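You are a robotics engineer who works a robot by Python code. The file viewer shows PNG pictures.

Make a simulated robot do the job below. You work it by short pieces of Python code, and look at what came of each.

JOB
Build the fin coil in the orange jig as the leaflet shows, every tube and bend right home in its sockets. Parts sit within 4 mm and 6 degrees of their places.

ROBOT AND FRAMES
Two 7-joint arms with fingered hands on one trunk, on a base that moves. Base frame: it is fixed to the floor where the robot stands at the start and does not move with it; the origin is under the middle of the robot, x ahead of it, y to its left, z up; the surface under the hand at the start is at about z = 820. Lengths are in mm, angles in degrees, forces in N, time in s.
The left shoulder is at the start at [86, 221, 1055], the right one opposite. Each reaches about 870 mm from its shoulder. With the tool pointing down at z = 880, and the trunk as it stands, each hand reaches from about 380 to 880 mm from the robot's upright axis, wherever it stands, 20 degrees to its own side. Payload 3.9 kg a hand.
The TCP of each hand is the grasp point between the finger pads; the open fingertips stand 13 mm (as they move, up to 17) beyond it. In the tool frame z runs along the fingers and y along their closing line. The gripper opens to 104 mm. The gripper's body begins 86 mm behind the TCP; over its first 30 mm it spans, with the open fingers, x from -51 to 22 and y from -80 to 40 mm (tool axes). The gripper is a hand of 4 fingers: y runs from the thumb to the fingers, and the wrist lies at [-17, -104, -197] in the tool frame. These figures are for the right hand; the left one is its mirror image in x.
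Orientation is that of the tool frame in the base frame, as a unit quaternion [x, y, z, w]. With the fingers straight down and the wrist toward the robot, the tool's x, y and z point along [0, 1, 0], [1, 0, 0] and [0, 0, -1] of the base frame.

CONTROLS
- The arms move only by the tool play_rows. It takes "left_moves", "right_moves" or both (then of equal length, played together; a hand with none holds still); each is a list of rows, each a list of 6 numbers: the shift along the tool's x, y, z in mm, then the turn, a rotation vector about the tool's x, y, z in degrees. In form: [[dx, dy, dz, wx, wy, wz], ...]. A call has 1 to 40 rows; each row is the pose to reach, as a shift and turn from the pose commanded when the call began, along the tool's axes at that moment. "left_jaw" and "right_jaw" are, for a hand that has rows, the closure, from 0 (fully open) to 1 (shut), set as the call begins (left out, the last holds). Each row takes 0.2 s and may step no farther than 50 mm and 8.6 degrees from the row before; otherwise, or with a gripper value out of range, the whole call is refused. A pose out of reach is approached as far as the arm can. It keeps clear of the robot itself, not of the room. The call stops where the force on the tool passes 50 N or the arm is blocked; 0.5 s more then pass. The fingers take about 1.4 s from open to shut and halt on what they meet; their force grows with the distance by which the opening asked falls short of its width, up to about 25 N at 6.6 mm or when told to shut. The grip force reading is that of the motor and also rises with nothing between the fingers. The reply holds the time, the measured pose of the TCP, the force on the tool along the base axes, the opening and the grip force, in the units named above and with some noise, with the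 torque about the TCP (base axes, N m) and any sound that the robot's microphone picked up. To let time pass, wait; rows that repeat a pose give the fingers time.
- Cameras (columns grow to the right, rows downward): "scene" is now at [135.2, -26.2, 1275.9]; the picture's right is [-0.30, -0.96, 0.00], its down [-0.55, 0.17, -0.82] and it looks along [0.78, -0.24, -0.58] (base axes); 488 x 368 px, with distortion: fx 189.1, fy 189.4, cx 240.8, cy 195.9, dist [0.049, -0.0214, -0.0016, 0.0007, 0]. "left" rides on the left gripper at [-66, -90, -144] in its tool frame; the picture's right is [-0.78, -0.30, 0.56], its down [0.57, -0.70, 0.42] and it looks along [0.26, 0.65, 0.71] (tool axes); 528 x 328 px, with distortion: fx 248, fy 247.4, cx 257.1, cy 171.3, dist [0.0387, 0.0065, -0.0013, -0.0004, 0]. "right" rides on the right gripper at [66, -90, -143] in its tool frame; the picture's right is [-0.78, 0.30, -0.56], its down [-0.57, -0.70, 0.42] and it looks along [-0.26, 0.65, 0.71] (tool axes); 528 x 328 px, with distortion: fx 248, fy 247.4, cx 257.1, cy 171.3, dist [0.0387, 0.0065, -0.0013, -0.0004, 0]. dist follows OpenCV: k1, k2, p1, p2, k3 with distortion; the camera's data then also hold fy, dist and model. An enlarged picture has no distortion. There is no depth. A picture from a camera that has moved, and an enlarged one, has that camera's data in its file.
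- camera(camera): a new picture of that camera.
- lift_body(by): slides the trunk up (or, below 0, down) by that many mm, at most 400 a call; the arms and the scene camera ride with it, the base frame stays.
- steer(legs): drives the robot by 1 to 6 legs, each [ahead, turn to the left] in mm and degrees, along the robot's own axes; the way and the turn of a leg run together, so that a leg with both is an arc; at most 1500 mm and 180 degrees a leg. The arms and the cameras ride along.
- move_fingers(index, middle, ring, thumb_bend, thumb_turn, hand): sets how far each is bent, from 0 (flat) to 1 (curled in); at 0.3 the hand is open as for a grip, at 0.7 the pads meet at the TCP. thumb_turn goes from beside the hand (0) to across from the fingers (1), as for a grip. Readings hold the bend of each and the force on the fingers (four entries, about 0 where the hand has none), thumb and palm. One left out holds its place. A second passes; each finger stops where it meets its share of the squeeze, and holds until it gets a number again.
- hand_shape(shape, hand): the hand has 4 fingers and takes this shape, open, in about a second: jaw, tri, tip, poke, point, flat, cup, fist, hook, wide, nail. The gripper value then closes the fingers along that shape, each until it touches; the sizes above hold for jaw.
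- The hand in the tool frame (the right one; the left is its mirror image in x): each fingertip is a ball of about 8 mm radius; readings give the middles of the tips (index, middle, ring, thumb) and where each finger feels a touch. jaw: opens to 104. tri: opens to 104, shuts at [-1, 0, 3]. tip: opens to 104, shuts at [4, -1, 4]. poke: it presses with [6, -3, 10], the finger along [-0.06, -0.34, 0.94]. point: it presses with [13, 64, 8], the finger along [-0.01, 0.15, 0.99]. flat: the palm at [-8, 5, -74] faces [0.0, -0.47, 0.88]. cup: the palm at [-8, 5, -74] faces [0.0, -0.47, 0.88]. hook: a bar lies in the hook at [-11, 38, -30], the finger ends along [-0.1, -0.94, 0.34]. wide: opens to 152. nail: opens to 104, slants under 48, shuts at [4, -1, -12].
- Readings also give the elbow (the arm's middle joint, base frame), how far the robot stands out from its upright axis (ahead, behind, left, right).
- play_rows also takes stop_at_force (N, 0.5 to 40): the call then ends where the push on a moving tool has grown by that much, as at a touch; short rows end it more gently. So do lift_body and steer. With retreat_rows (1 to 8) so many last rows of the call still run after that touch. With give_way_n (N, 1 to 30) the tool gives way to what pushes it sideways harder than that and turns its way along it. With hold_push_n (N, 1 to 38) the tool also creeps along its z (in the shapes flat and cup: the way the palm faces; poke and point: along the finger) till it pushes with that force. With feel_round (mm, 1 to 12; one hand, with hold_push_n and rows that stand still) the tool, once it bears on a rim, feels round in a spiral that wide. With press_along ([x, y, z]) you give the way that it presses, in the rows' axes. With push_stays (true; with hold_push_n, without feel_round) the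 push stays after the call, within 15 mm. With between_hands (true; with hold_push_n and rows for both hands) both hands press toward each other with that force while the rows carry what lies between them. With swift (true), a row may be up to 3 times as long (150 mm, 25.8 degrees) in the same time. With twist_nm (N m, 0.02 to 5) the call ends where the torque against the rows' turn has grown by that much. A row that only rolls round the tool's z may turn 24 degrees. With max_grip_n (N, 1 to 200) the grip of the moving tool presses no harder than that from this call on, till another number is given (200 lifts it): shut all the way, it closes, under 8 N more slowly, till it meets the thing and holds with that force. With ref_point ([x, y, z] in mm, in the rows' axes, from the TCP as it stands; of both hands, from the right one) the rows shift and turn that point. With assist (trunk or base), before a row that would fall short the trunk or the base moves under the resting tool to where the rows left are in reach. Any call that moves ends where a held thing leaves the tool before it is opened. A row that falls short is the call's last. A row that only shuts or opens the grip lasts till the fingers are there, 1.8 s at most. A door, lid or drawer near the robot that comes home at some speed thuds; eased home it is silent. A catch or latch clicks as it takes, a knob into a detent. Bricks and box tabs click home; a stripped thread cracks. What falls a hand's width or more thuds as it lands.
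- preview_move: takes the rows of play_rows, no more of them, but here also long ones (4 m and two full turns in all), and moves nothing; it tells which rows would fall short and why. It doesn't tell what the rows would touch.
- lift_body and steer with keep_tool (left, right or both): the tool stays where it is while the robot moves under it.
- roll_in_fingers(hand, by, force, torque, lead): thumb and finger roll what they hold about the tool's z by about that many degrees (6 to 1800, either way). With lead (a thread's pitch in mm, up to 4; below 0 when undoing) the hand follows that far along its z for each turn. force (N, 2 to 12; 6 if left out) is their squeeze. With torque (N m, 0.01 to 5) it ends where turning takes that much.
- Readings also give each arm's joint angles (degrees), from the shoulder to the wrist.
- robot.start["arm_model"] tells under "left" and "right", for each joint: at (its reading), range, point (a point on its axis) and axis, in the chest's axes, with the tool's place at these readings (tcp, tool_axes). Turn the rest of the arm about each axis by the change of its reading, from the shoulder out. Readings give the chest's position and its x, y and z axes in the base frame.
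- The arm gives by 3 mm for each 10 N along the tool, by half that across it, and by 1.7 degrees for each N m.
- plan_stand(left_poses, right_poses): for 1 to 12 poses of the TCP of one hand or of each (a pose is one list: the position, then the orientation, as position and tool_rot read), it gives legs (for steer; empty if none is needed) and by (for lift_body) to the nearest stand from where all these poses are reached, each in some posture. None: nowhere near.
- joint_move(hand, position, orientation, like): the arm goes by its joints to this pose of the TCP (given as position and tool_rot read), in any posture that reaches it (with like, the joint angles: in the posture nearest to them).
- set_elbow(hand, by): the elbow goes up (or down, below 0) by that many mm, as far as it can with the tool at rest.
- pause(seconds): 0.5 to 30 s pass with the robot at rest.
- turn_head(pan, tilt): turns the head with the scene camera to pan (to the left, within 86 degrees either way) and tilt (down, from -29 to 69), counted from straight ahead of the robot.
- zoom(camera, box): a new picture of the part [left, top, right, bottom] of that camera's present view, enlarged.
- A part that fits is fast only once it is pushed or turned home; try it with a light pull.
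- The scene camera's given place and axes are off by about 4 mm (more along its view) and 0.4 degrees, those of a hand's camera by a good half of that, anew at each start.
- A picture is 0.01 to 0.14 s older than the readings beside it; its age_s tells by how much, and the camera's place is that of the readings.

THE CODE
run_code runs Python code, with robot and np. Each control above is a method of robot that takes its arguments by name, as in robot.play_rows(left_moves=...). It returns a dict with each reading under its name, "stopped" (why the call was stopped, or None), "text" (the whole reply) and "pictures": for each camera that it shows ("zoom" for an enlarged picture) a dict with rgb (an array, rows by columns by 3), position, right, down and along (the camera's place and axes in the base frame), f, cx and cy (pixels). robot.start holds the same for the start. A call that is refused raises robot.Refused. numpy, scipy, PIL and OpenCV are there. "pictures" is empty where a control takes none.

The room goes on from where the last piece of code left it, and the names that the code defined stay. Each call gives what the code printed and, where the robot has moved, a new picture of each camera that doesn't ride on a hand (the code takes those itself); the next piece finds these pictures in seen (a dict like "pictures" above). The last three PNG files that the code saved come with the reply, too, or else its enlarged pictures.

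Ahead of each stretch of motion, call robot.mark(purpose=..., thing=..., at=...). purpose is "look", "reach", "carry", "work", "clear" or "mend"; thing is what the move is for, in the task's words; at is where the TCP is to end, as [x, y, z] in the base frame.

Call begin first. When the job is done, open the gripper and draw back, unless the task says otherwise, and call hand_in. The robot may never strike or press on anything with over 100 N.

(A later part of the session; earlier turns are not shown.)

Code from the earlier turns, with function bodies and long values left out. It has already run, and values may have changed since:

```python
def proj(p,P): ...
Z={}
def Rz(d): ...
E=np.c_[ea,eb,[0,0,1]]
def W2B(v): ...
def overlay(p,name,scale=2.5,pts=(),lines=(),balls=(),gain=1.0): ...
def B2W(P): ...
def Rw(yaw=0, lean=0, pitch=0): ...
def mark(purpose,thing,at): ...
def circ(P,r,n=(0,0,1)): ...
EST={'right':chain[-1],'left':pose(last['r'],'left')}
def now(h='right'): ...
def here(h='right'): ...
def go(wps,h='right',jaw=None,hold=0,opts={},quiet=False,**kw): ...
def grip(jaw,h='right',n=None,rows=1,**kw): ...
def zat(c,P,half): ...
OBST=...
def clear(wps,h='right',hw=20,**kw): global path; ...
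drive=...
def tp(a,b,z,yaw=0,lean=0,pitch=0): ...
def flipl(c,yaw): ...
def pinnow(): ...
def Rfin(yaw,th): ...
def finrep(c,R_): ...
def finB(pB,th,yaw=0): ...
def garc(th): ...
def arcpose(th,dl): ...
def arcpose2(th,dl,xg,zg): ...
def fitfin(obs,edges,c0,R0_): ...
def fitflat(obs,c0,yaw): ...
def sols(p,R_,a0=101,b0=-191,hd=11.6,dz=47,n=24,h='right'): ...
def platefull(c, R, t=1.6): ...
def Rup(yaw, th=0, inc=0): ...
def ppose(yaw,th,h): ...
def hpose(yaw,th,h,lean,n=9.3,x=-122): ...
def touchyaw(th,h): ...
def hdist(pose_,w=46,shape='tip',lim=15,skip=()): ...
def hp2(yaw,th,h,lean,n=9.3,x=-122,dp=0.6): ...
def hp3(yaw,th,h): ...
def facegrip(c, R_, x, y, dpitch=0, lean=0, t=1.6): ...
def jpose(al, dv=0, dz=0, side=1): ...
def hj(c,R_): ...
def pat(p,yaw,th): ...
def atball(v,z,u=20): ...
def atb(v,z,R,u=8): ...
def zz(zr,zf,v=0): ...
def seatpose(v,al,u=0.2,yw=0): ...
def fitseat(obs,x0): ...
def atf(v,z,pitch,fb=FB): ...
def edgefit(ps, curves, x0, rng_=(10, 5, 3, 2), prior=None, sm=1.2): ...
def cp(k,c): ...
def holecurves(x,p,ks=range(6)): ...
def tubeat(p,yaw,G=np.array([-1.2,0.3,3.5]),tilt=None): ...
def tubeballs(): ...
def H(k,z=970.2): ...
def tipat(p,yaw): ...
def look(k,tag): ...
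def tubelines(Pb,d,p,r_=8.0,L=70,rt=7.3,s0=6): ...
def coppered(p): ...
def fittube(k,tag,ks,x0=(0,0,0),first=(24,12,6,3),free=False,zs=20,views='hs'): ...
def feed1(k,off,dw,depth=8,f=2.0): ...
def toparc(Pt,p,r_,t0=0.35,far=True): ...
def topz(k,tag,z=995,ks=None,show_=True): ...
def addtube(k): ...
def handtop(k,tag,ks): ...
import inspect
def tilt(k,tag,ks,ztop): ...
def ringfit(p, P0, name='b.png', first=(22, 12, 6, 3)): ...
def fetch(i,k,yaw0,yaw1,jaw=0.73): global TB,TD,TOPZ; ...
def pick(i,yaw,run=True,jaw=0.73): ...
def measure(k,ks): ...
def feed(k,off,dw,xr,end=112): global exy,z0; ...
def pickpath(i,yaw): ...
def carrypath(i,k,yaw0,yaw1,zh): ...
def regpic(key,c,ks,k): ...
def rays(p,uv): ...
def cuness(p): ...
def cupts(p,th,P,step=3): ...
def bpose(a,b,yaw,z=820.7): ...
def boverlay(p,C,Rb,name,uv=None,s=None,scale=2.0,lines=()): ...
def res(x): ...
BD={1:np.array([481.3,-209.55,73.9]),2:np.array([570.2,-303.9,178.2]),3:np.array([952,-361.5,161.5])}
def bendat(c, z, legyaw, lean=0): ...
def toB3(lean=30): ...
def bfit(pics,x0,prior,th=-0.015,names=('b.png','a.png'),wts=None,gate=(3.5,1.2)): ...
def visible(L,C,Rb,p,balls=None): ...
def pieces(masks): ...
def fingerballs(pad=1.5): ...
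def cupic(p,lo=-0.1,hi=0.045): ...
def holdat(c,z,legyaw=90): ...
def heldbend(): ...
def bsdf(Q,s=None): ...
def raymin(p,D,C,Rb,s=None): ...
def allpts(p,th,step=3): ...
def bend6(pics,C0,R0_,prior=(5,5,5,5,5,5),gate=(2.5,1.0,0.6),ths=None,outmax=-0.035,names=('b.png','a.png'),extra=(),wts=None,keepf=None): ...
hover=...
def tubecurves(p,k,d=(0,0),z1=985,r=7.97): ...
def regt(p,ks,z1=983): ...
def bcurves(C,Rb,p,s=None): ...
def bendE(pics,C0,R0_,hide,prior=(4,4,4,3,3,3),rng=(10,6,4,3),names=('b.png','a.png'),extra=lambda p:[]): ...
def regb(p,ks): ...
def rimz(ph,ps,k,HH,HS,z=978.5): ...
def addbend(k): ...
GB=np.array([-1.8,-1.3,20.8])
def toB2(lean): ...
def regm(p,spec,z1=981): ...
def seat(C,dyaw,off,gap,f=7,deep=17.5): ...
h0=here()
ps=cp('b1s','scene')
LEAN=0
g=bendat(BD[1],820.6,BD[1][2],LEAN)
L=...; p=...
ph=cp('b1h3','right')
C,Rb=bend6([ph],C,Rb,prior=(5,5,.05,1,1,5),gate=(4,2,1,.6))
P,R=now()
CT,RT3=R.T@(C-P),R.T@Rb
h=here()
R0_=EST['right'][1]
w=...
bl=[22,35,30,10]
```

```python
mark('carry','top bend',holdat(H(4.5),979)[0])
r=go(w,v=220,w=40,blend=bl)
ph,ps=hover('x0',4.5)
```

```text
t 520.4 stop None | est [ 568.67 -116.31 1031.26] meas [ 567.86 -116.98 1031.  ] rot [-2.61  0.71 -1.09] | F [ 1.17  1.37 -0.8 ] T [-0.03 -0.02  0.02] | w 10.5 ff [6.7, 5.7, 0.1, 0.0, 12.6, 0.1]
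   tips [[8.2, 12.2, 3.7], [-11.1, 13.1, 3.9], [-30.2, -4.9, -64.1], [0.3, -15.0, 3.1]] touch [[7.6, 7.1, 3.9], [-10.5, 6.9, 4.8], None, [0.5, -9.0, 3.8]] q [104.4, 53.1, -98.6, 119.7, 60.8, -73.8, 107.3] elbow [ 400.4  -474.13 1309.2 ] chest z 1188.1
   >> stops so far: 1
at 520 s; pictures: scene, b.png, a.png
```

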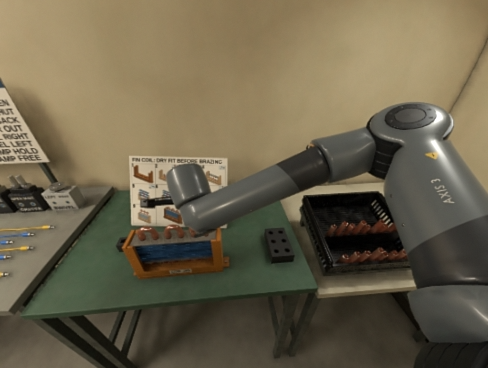

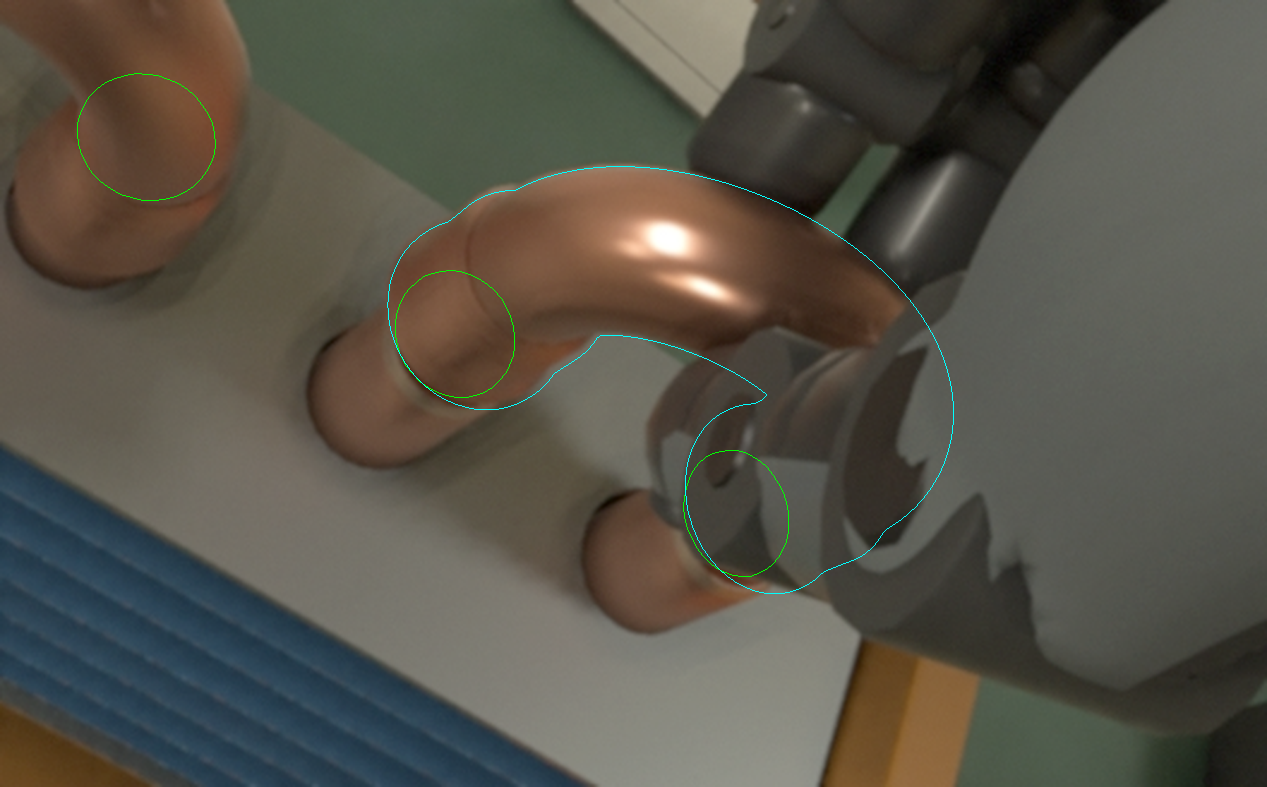

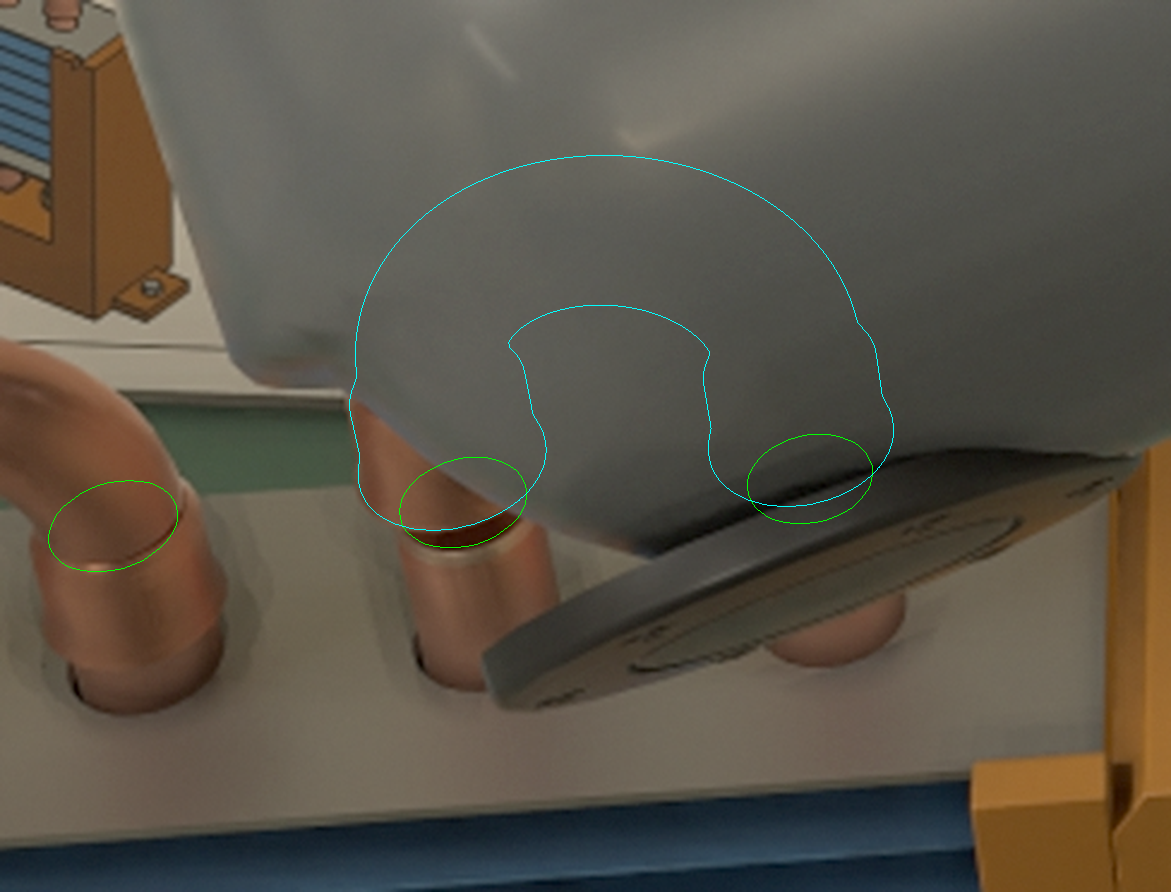

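```python
qh,xh=regm(ph,[(4,(0,1,2)),(5,(2,))],z1=984)
q=cupic(ps,-0.02,0.2)
def cs_(x,q):
    a=tubecurves(q,4,x,986); b=tubecurves(q,3,x); L=[a[0],a[1],b[2]]
    return [l[(proj(q,l)[:,1]*2.4<600)|(proj(q,l)[:,0]*2.4<470)] for l in L if ((proj(q,l)[:,1]*2.4<600)|(proj(q,l)[:,0]*2.4<470)).sum()>2]
mk=[np.array([(v*2.4<590) or (u*2.4<470) for u,v in proj(ps,l)]) for l in (tubecurves(ps,4,(0,0),986)[0],tubecurves(ps,4,(0,0),986)[1],tubecurves(ps,3)[2])]
xs,e=edgefit([q],lambda x,q:[l[m] for l,m in zip((tubecurves(q,4,x,986)[0],tubecurves(q,4,x,986)[1],tubecurves(q,3,x)[2]),mk) if m.sum()>2],[0,0],(10,6,3),prior=(5,5)); print(xs,e)
qs=dict(ps); qs['position']=ps['position']-W2B([xs[0],xs[1],0])
P,R=now(); C0=P+R@CT-W2B([xh[0],xh[1],0])
HH=[[(640,420),(675,345),(785,320),(870,340),(905,290),(1267,200),(1267,790),(850,660),(700,620),(640,520)],[(680,150),(695,190),(820,230),(915,300),(1000,200),(720,100)],[(385,350),(440,380),(470,430),(385,430)]]
HS=[[(0,0),(1171,0),(1171,890),(470,890),(500,530),(480,505),(365,415),(300,410),(0,300)]]
C,Rb=bendE([qh,qs],C0,R@RT3,[HH,HS],prior=(4,4,4,1.5,1.5,1.5),rng=(6,4,3,3),extra=lambda p:[l for k in (4,5) for l in tubecurves(p,k,z1=986)])
for k,s in ((4,19),(5,-19)): print(k,(B2W(C+Rb[:,0]*s)-H(k,990.8)).round(2))
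```

```text
reg [-1.03 -0.19] 0.49
[-0.85 -0.25] 0.2530762637376437
shift [ 0.18  0.37 -0.47 -0.11  0.46  0.51] err 0.4 C [ 569.22 -116.34  996.29] x [-0.01  1.   -0.  ] z [0.01 0.   1.  ]
4 [1.17 0.89 5.44]
5 [1.46 0.89 5.54]
at 520 s; pictures: b.png, a.png
```

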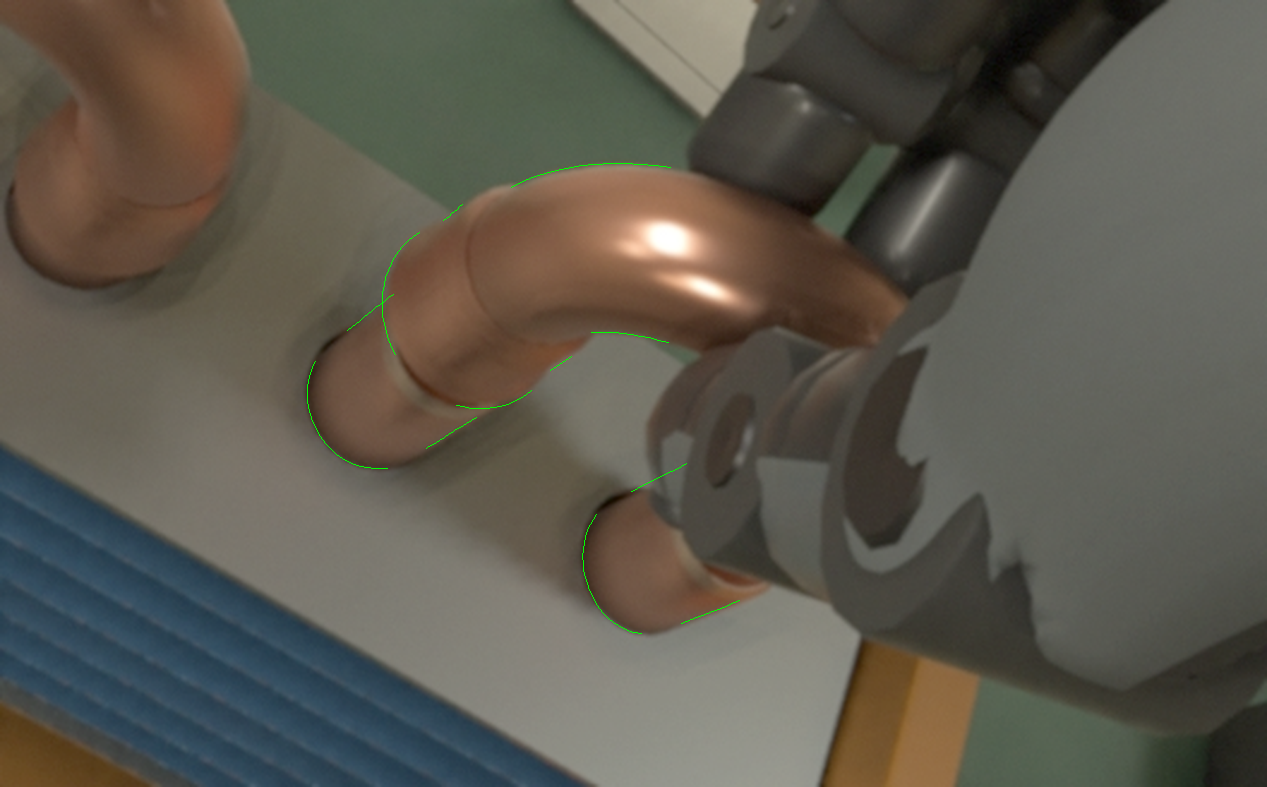

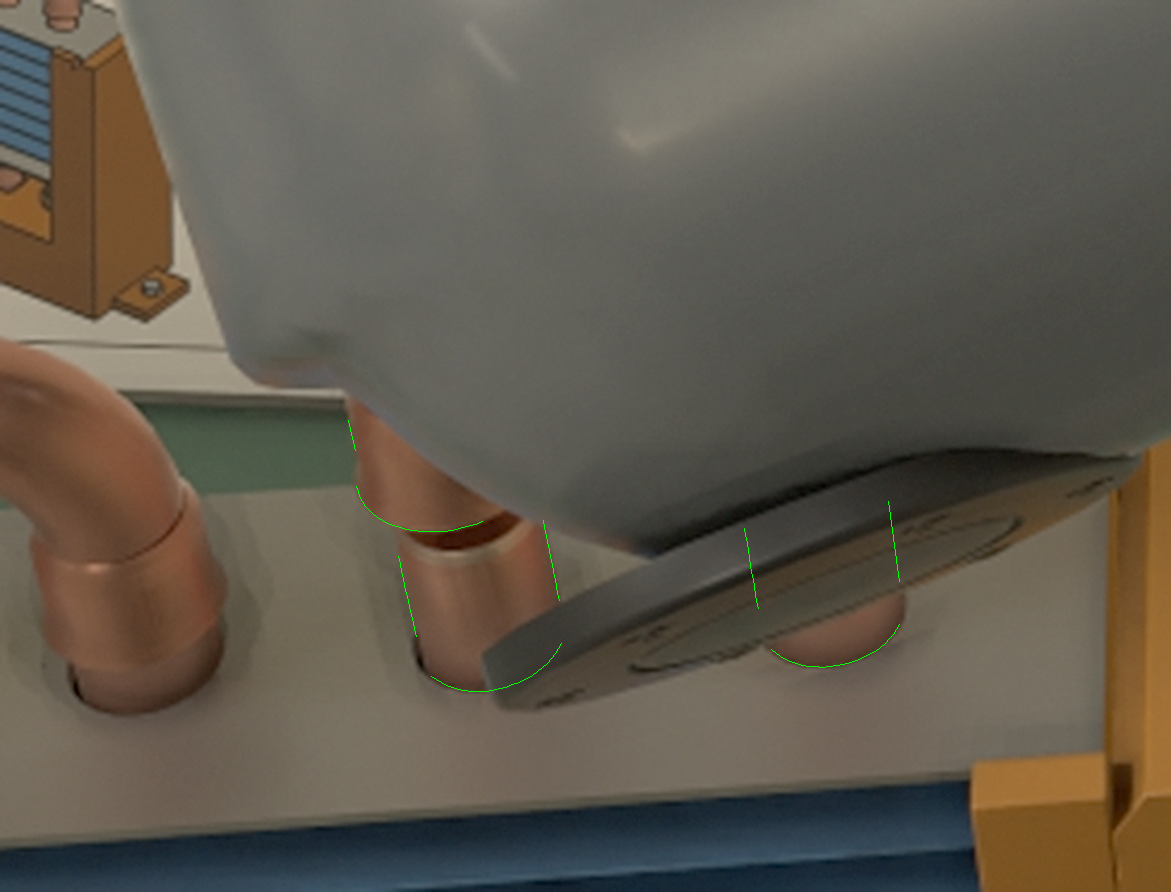

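```python
Z['x0z']=zat('right',W2B(H(5,993)+[-3,0,0]),44); p=dict(cp('x0z','right')); p['position']=p['position']-W2B([xh[0],xh[1],0])
overlay(p,'a.png',2.4,gain=1.7)
overlay(p,'b.png',2.4,gain=1.7,lines=[bcurves(C,Rb,p)[7],circ(W2B(H(5,990.8)),6.9)])
```

```text
at 520 s; pictures: a.png, b.png
```

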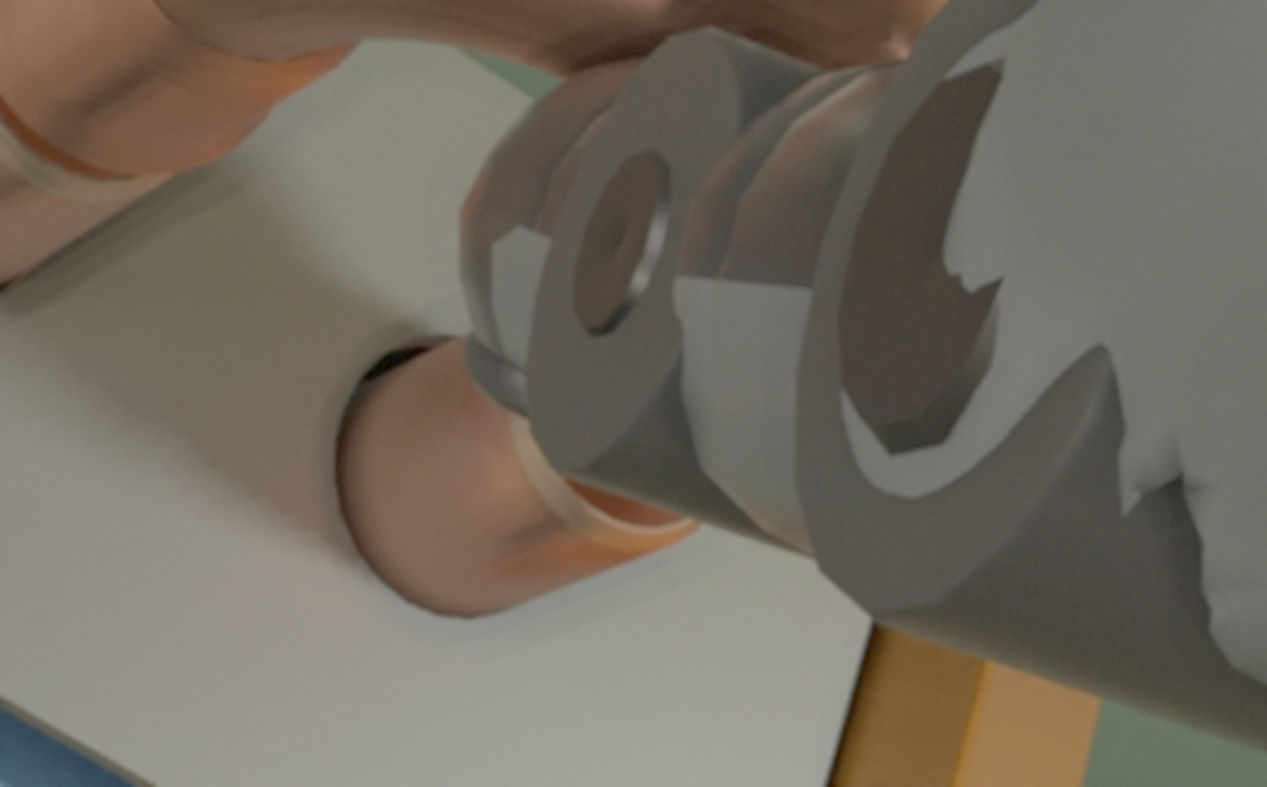

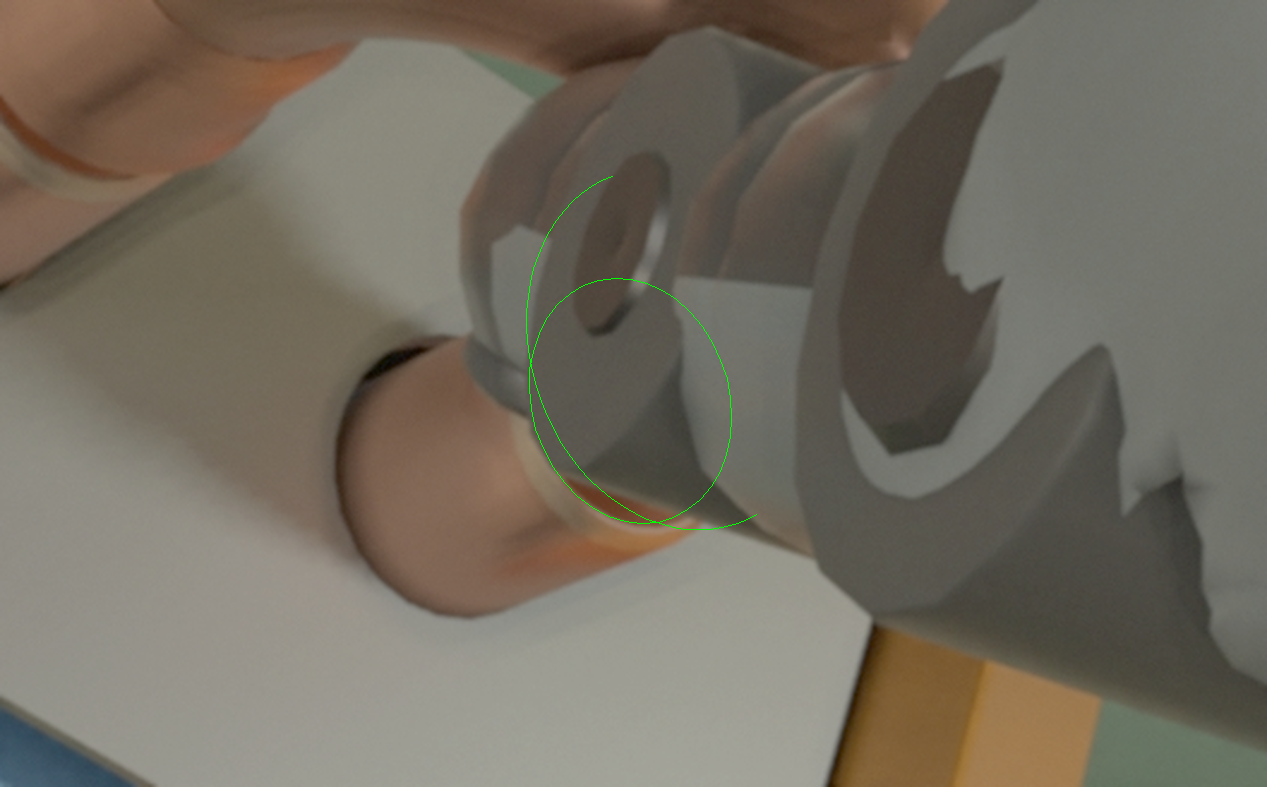

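```python
P,R=now(); CT,RT3=R.T@(C+W2B([xh[0],xh[1],0])-P),R.T@Rb
r=seat(C,-2.0,(1.8,0.8),5.5,deep=15.2)
ph,ps=hover('x1',4.5)
```

```text
t 522.3 stop None | est [ 566.45 -116.87 1013.  ] meas [ 565.66 -116.56 1014.7 ] rot [-2.76  0.73  0.87] | F [-0.19 -0.05  3.2 ] T [-0.   -0.02  0.  ] | w 10.5 ff [7.0, 6.1, 0.0, 0.0, 13.0, 0.1]
   tips [[8.2, 12.2, 3.7], [-11.1, 13.1, 3.9], [-30.2, -4.9, -64.1], [0.1, -14.0, 3.1]] touch [[7.6, 6.4, 3.8], [-11.3, 6.6, 3.3], None, [0.1, -8.4, 3.0]] q [102.6, 51.7, -99.5, 119.5, 58.4, -74.5, 110.5] elbow [ 406.56 -468.34 1304.1 ] chest z 1189.1
   >> stops so far: 1
depth 13.0
at 522 s; pictures: scene, b.png, a.png
```

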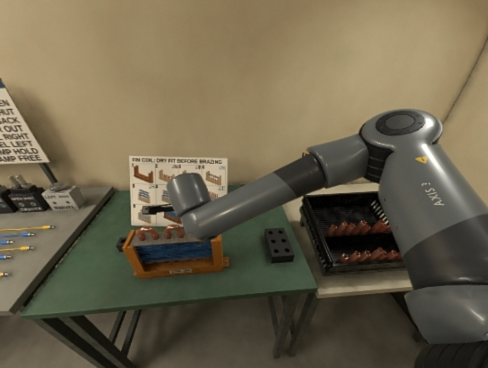

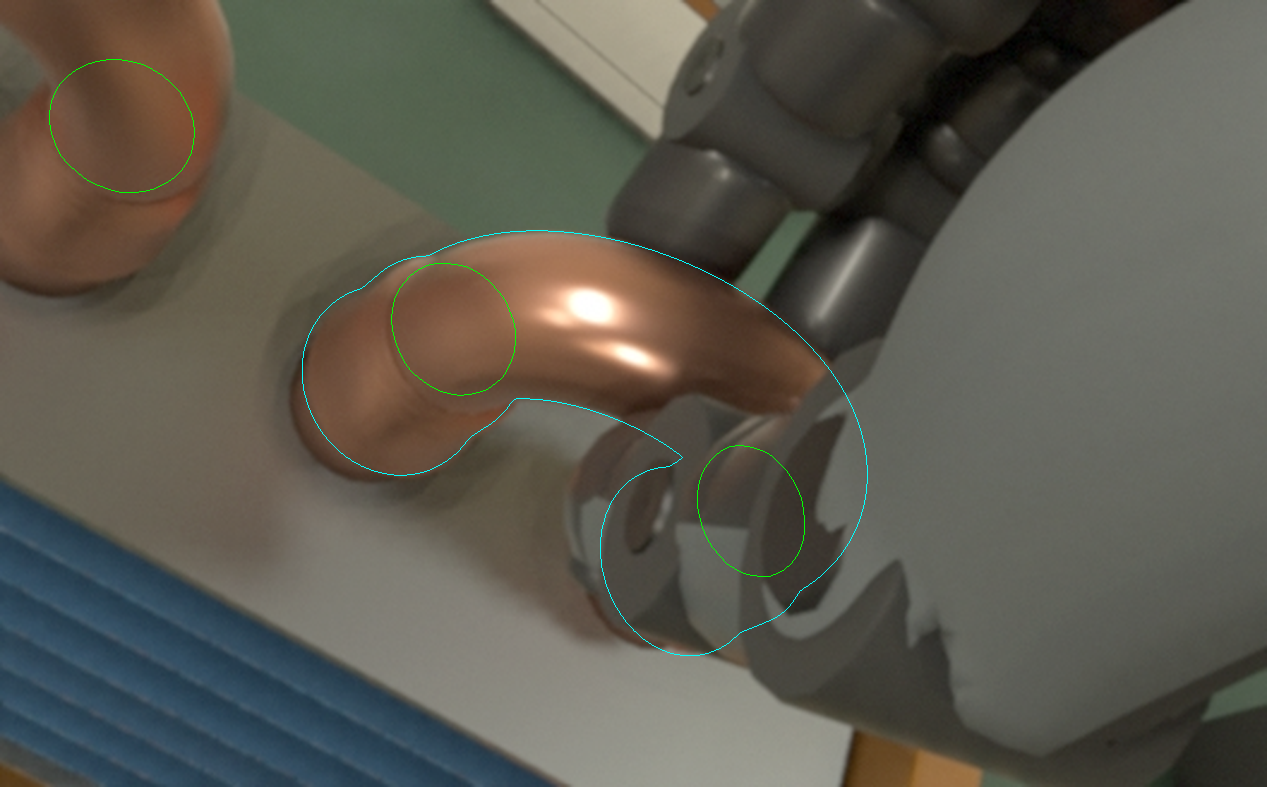

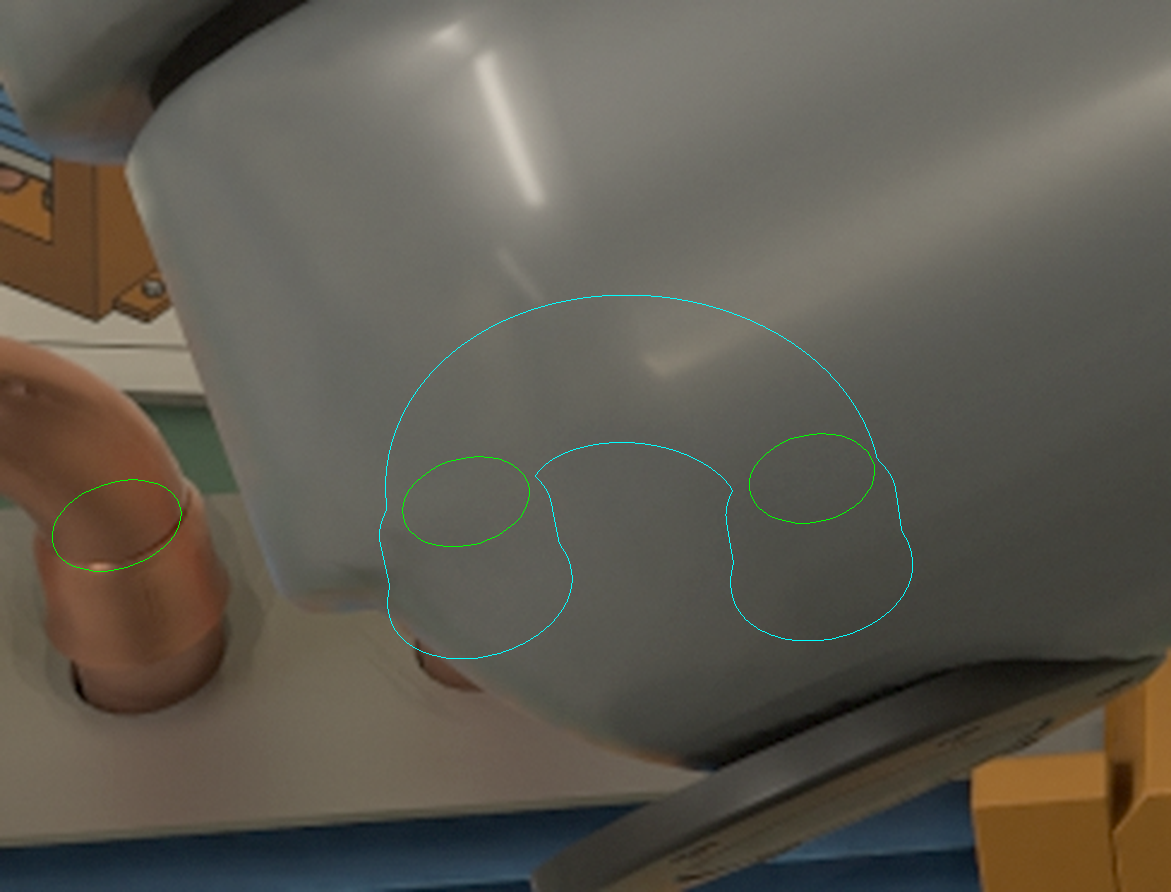

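```python
def rimleft(tag):
    Z[tag]=zat('right',W2B(H(3.5,985)),60); return cp(tag,'right')
pA=rimleft('y0')
mark('work','top bend',here()+[0,0,14])
r=grip(0.78,rows=1)
c=B2W(now()[0]+now()[1]@CT); print('bend',c)
R_=Rw(0); top=tp(H(4.5)[0]-0.8+0.3,H(4.5)[1]+1.5-0.2,1020+3.5+5.6+7,0)
r=go([(here()+[0,0,16],EST['right'][1]),top],v=90,blend=5)
r=grip(1.0,n=200,rows=1)
```

```text
t 524.5 stop None | est [ 566.86 -116.68 1013.26] meas [ 568.29 -116.65 1013.9 ] rot [-2.75  0.71  0.88] | F [-0.19 -0.07  0.35] T [ 0.01 -0.02 -0.02] | w 21.5 ff [0.0, 0.0, 0.0, 0.0, 0.0, 0.1]
   tips [[8.0, 18.6, 4.5], [-10.9, 18.4, 3.9], [-30.1, -6.8, -54.4], [0.3, -19.7, 3.3]] touch None q [102.6, 51.7, -99.4, 119.3, 58.7, -74.5, 110.3] elbow [ 406.71 -469.96 1304.2 ] chest z 1187.3
   >> stops so far: 1
bend [ 566.45 -116.86  978.28]
t 525.4 stop None | est [ 566.61 -116.07 1035.08] meas [ 565.44 -116.52 1034.  ] rot [-0.06 -0.03 -0.07] | F [ 0.62 -0.35 -0.4 ] T [-0.01  0.04 -0.02] | w 21.3 ff [0.0, 0.1, 0.0, 0.0, 0.0, 0.0]
   tips [[8.0, 18.6, 4.5], [-10.9, 18.4, 3.9], [-29.7, -7.3, -54.3], [0.3, -19.7, 3.3]] touch None q [104.0, 52.5, -96.8, 118.1, 64.8, -75.0, 105.2] elbow [ 401.5  -469.56 1309.6 ] chest z 1187.3
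   >> stops so far: 1
t 526.7 stop None | est [ 566.14 -116.13 1034.44] meas [ 565.44 -116.52 1033.8 ] rot [-0.1  -0.05 -0.07] | F [ 0.11 -0.12  0.09] T [ 0.01 -0.01 -0.02] | w 0.2 ff [0.1, 0.0, 0.0, 0.1, 0.0, 0.0]
   tips [[6.4, 4.3, 4.1], [-10.9, 2.8, 2.2], [-29.9, -7.6, -56.1], [-0.6, -3.4, 2.3]] touch None q [104.0, 52.4, -96.8, 118.1, 64.8, -75.0, 105.2] elbow [ 401.5  -469.56 1309.6 ] chest z 1187.3
   >> stops so far: 1
at 527 s; pictures: scene, 1382_zoom.png
```

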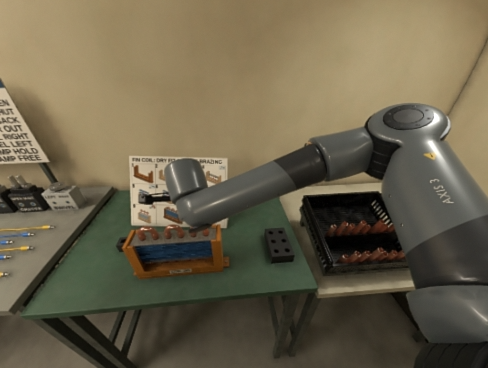

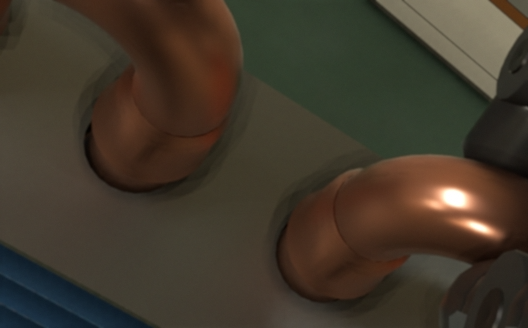

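```python
def cmpb(tag,name):
    Z[tag]=zat('right',W2B(H(3.7,988)),75); p=cp(tag,'right')
    q,x=regm(p,[(3,(2,)),(4,(2,))])
    L=[l for k in (2.5,4.5) for l in bcurves(W2B(H(k,979)),E@Rz(90),q)]
    overlay(q,name,2.4,gain=1.6,lines=L); return q
q0=cmpb('y1','a.png')
mark('work','top bend',here()-[0,0,5])
r=go([(here()-[0,0,16],EST['right'][1])],v=10,opts=dict(stop_at_force=24))
q1=cmpb('y2','b.png')
```

```text
reg [-0.51 -0.95] 0.24
!! off estimate [ 1.38 -0.42  7.33] [ 0.12 -0.74 -0.01]
t 528.8 stop None | est [ 566.58 -116.   1031.05] meas [ 567.43 -116.58 1031.5 ] rot [-0.84  0.29 -0.11] | F [-0.29 -0.08 19.1 ] T [-0.08  0.08  0.  ] | w 0.2 ff [0.0, 0.1, 0.0, 0.0, 21.7, 0.0]
   tips [[7.3, 5.2, 3.5], [-10.7, 1.7, 2.3], [-30.0, -6.4, -58.7], [-0.8, -4.3, 1.7]] touch [None, None, None, [-2.0, -1.8, 6.6]] q [103.2, 52.3, -97.0, 117.9, 63.1, -74.7, 105.8] elbow [ 403.59 -468.87 1308.6 ] chest z 1187.7
   >> stops so far: 1
reg [-1.09 -0.63] 0.25
at 529 s; pictures: scene, a.png, b.png
```

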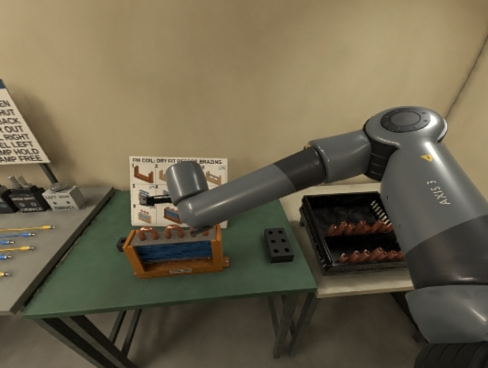

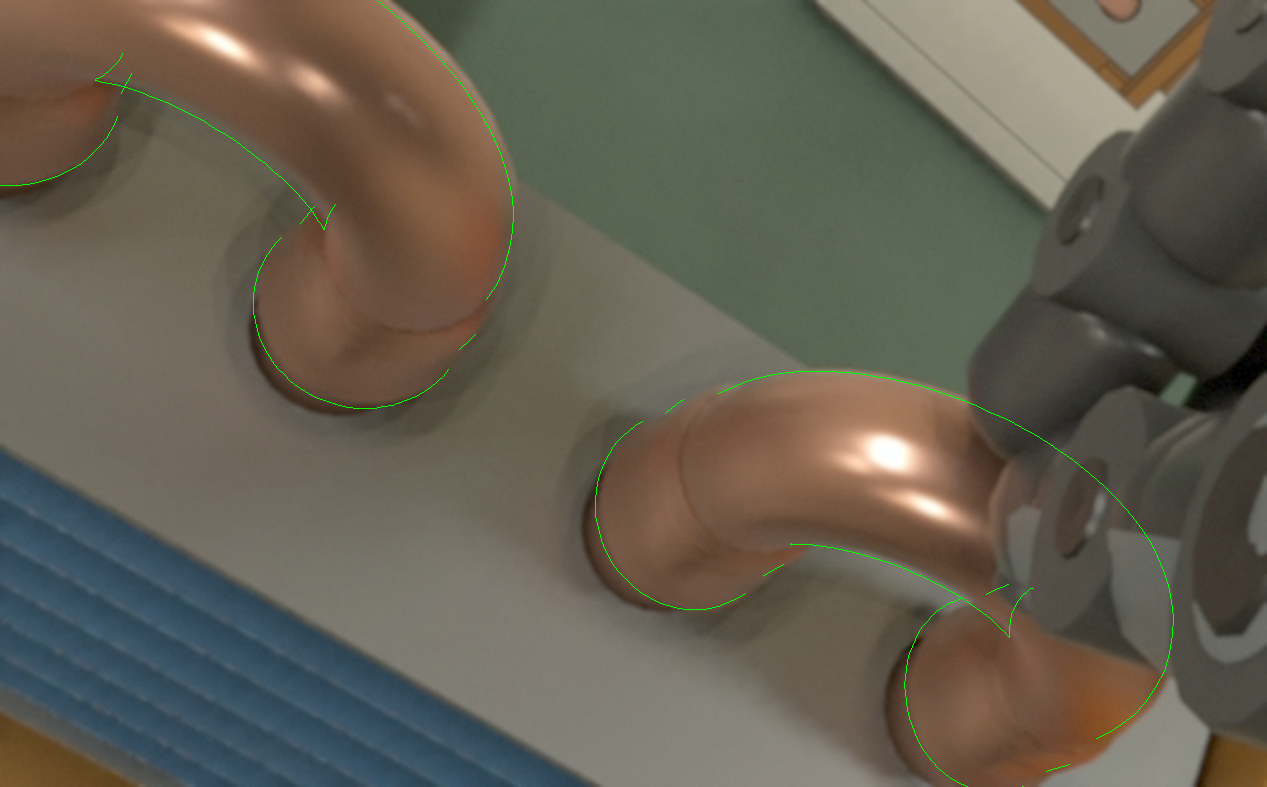

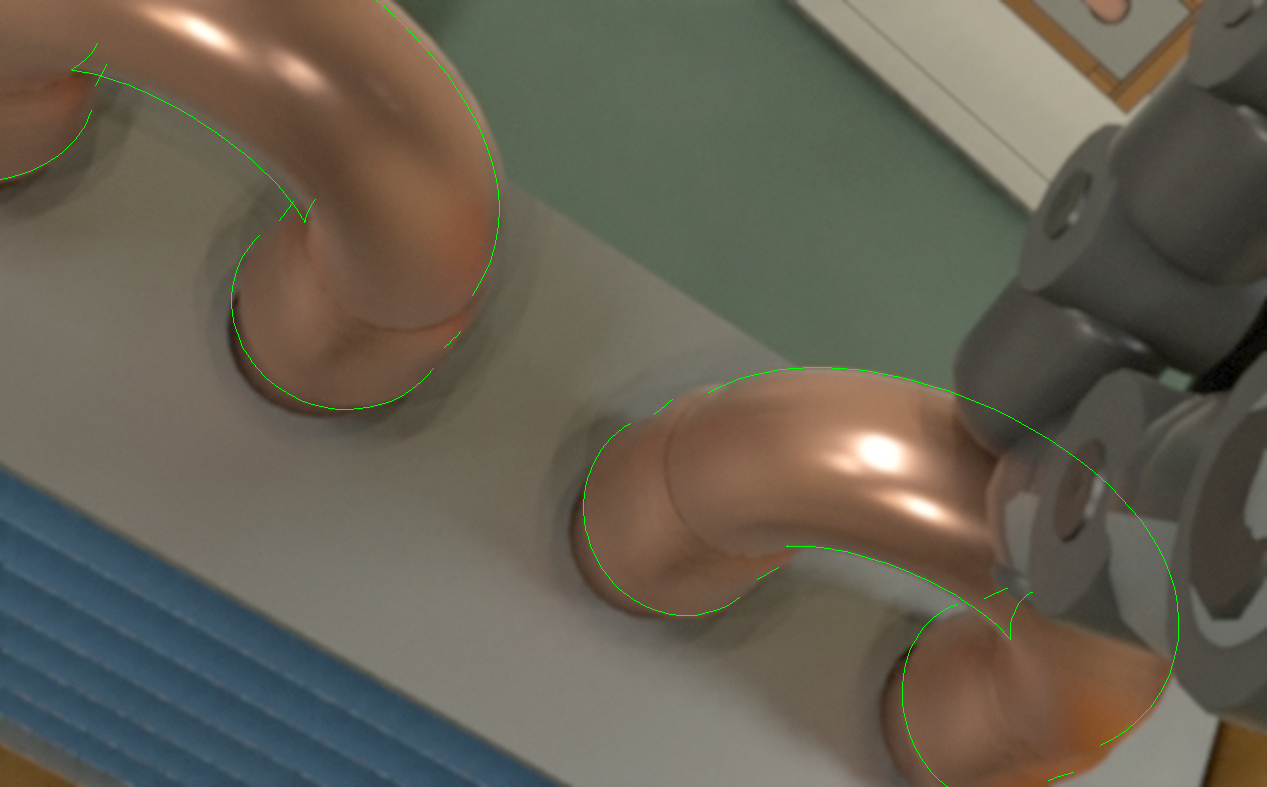

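```python
mark('clear','fin coil',[530,-310,1085])
r=go([(here()+[0,0,36],EST['right'][1])],v=140)
w=[tp(550,-190,1082,14),tp(535,-315,1085,42)]
if clear(w,hw=104,v=220,w=40,lim=25,blend=40):
    r=go(w,jaw=0.0,v=220,w=40,blend=40,hold=1)
Z['fin']=zat('scene',W2B(H(2.5,935)),62); p=cp('fin','scene'); overlay(p,'a.png',2.8,gain=1.4)
Z['fin2']=zat('scene',W2B(H(2.5,990)),42); p=cp('fin2','scene')
overlay(p,'b.png',2.8,gain=1.4,lines=[l for k in (0.5,2.5,4.5) for l in bcurves(W2B(H(k,979)),E@Rz(90),p)])
Z['fin3']=zat('scene',W2B(H(2.5,880)+[-25,0,0]),42); p=cp('fin3','scene'); overlay(p,'c.png',2.8,gain=2.0)
```

```text
!! off estimate [ 1.09 -1.35 -7.12] [-0.05  0.89 -0.05]
t 529.9 stop None | est [ 567.78 -116.66 1054.38] meas [ 567.75 -117.32 1054.2 ] rot [-0.04 -0.02 -0.04] | F [-0.36 -0.2  -0.4 ] T [ 0.03 -0.   -0.04] | w 0.2 ff [0.0, 0.0, 0.1, 0.0, 0.0, 0.0]
   tips [[7.3, 5.2, 3.5], [-10.8, 3.8, 2.4], [-29.3, -5.8, -57.1], [-0.3, -5.1, 1.8]] touch None q [105.6, 53.4, -95.5, 117.8, 67.3, -75.8, 103.4] elbow [ 395.99 -473.61 1318.3 ] chest z 1189.3
   >> stops so far: 1
8 rows; near: {} | end q [103. 104. -95. 138.  90. -48.  28.]
t 532.0 stop None | est [ 534.13 -314.75 1084.33] meas [ 533.96 -313.66 1083.3 ] rot [ -0.01   0.04 -41.86] | F [-0.29  0.65  0.  ] T [-0.02 -0.03 -0.03] | w 96.4 ff [0.0, 0.0, 0.0, 0.1, 0.0, 0.1]
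   tips [[12.4, 55.8, 4.0], [-10.8, 59.8, 3.6], [-30.1, -7.1, -53.2], [0.3, -59.8, 1.8]] touch None q [101.7, 104.1, -93.3, 138.4, 90.2, -47.9, 29.2] elbow [ 234.   -659.65 1305.6 ] chest z 1188.2
   >> stops so far: 1
at 534 s; pictures: scene, a.png, b.png, c.png
```

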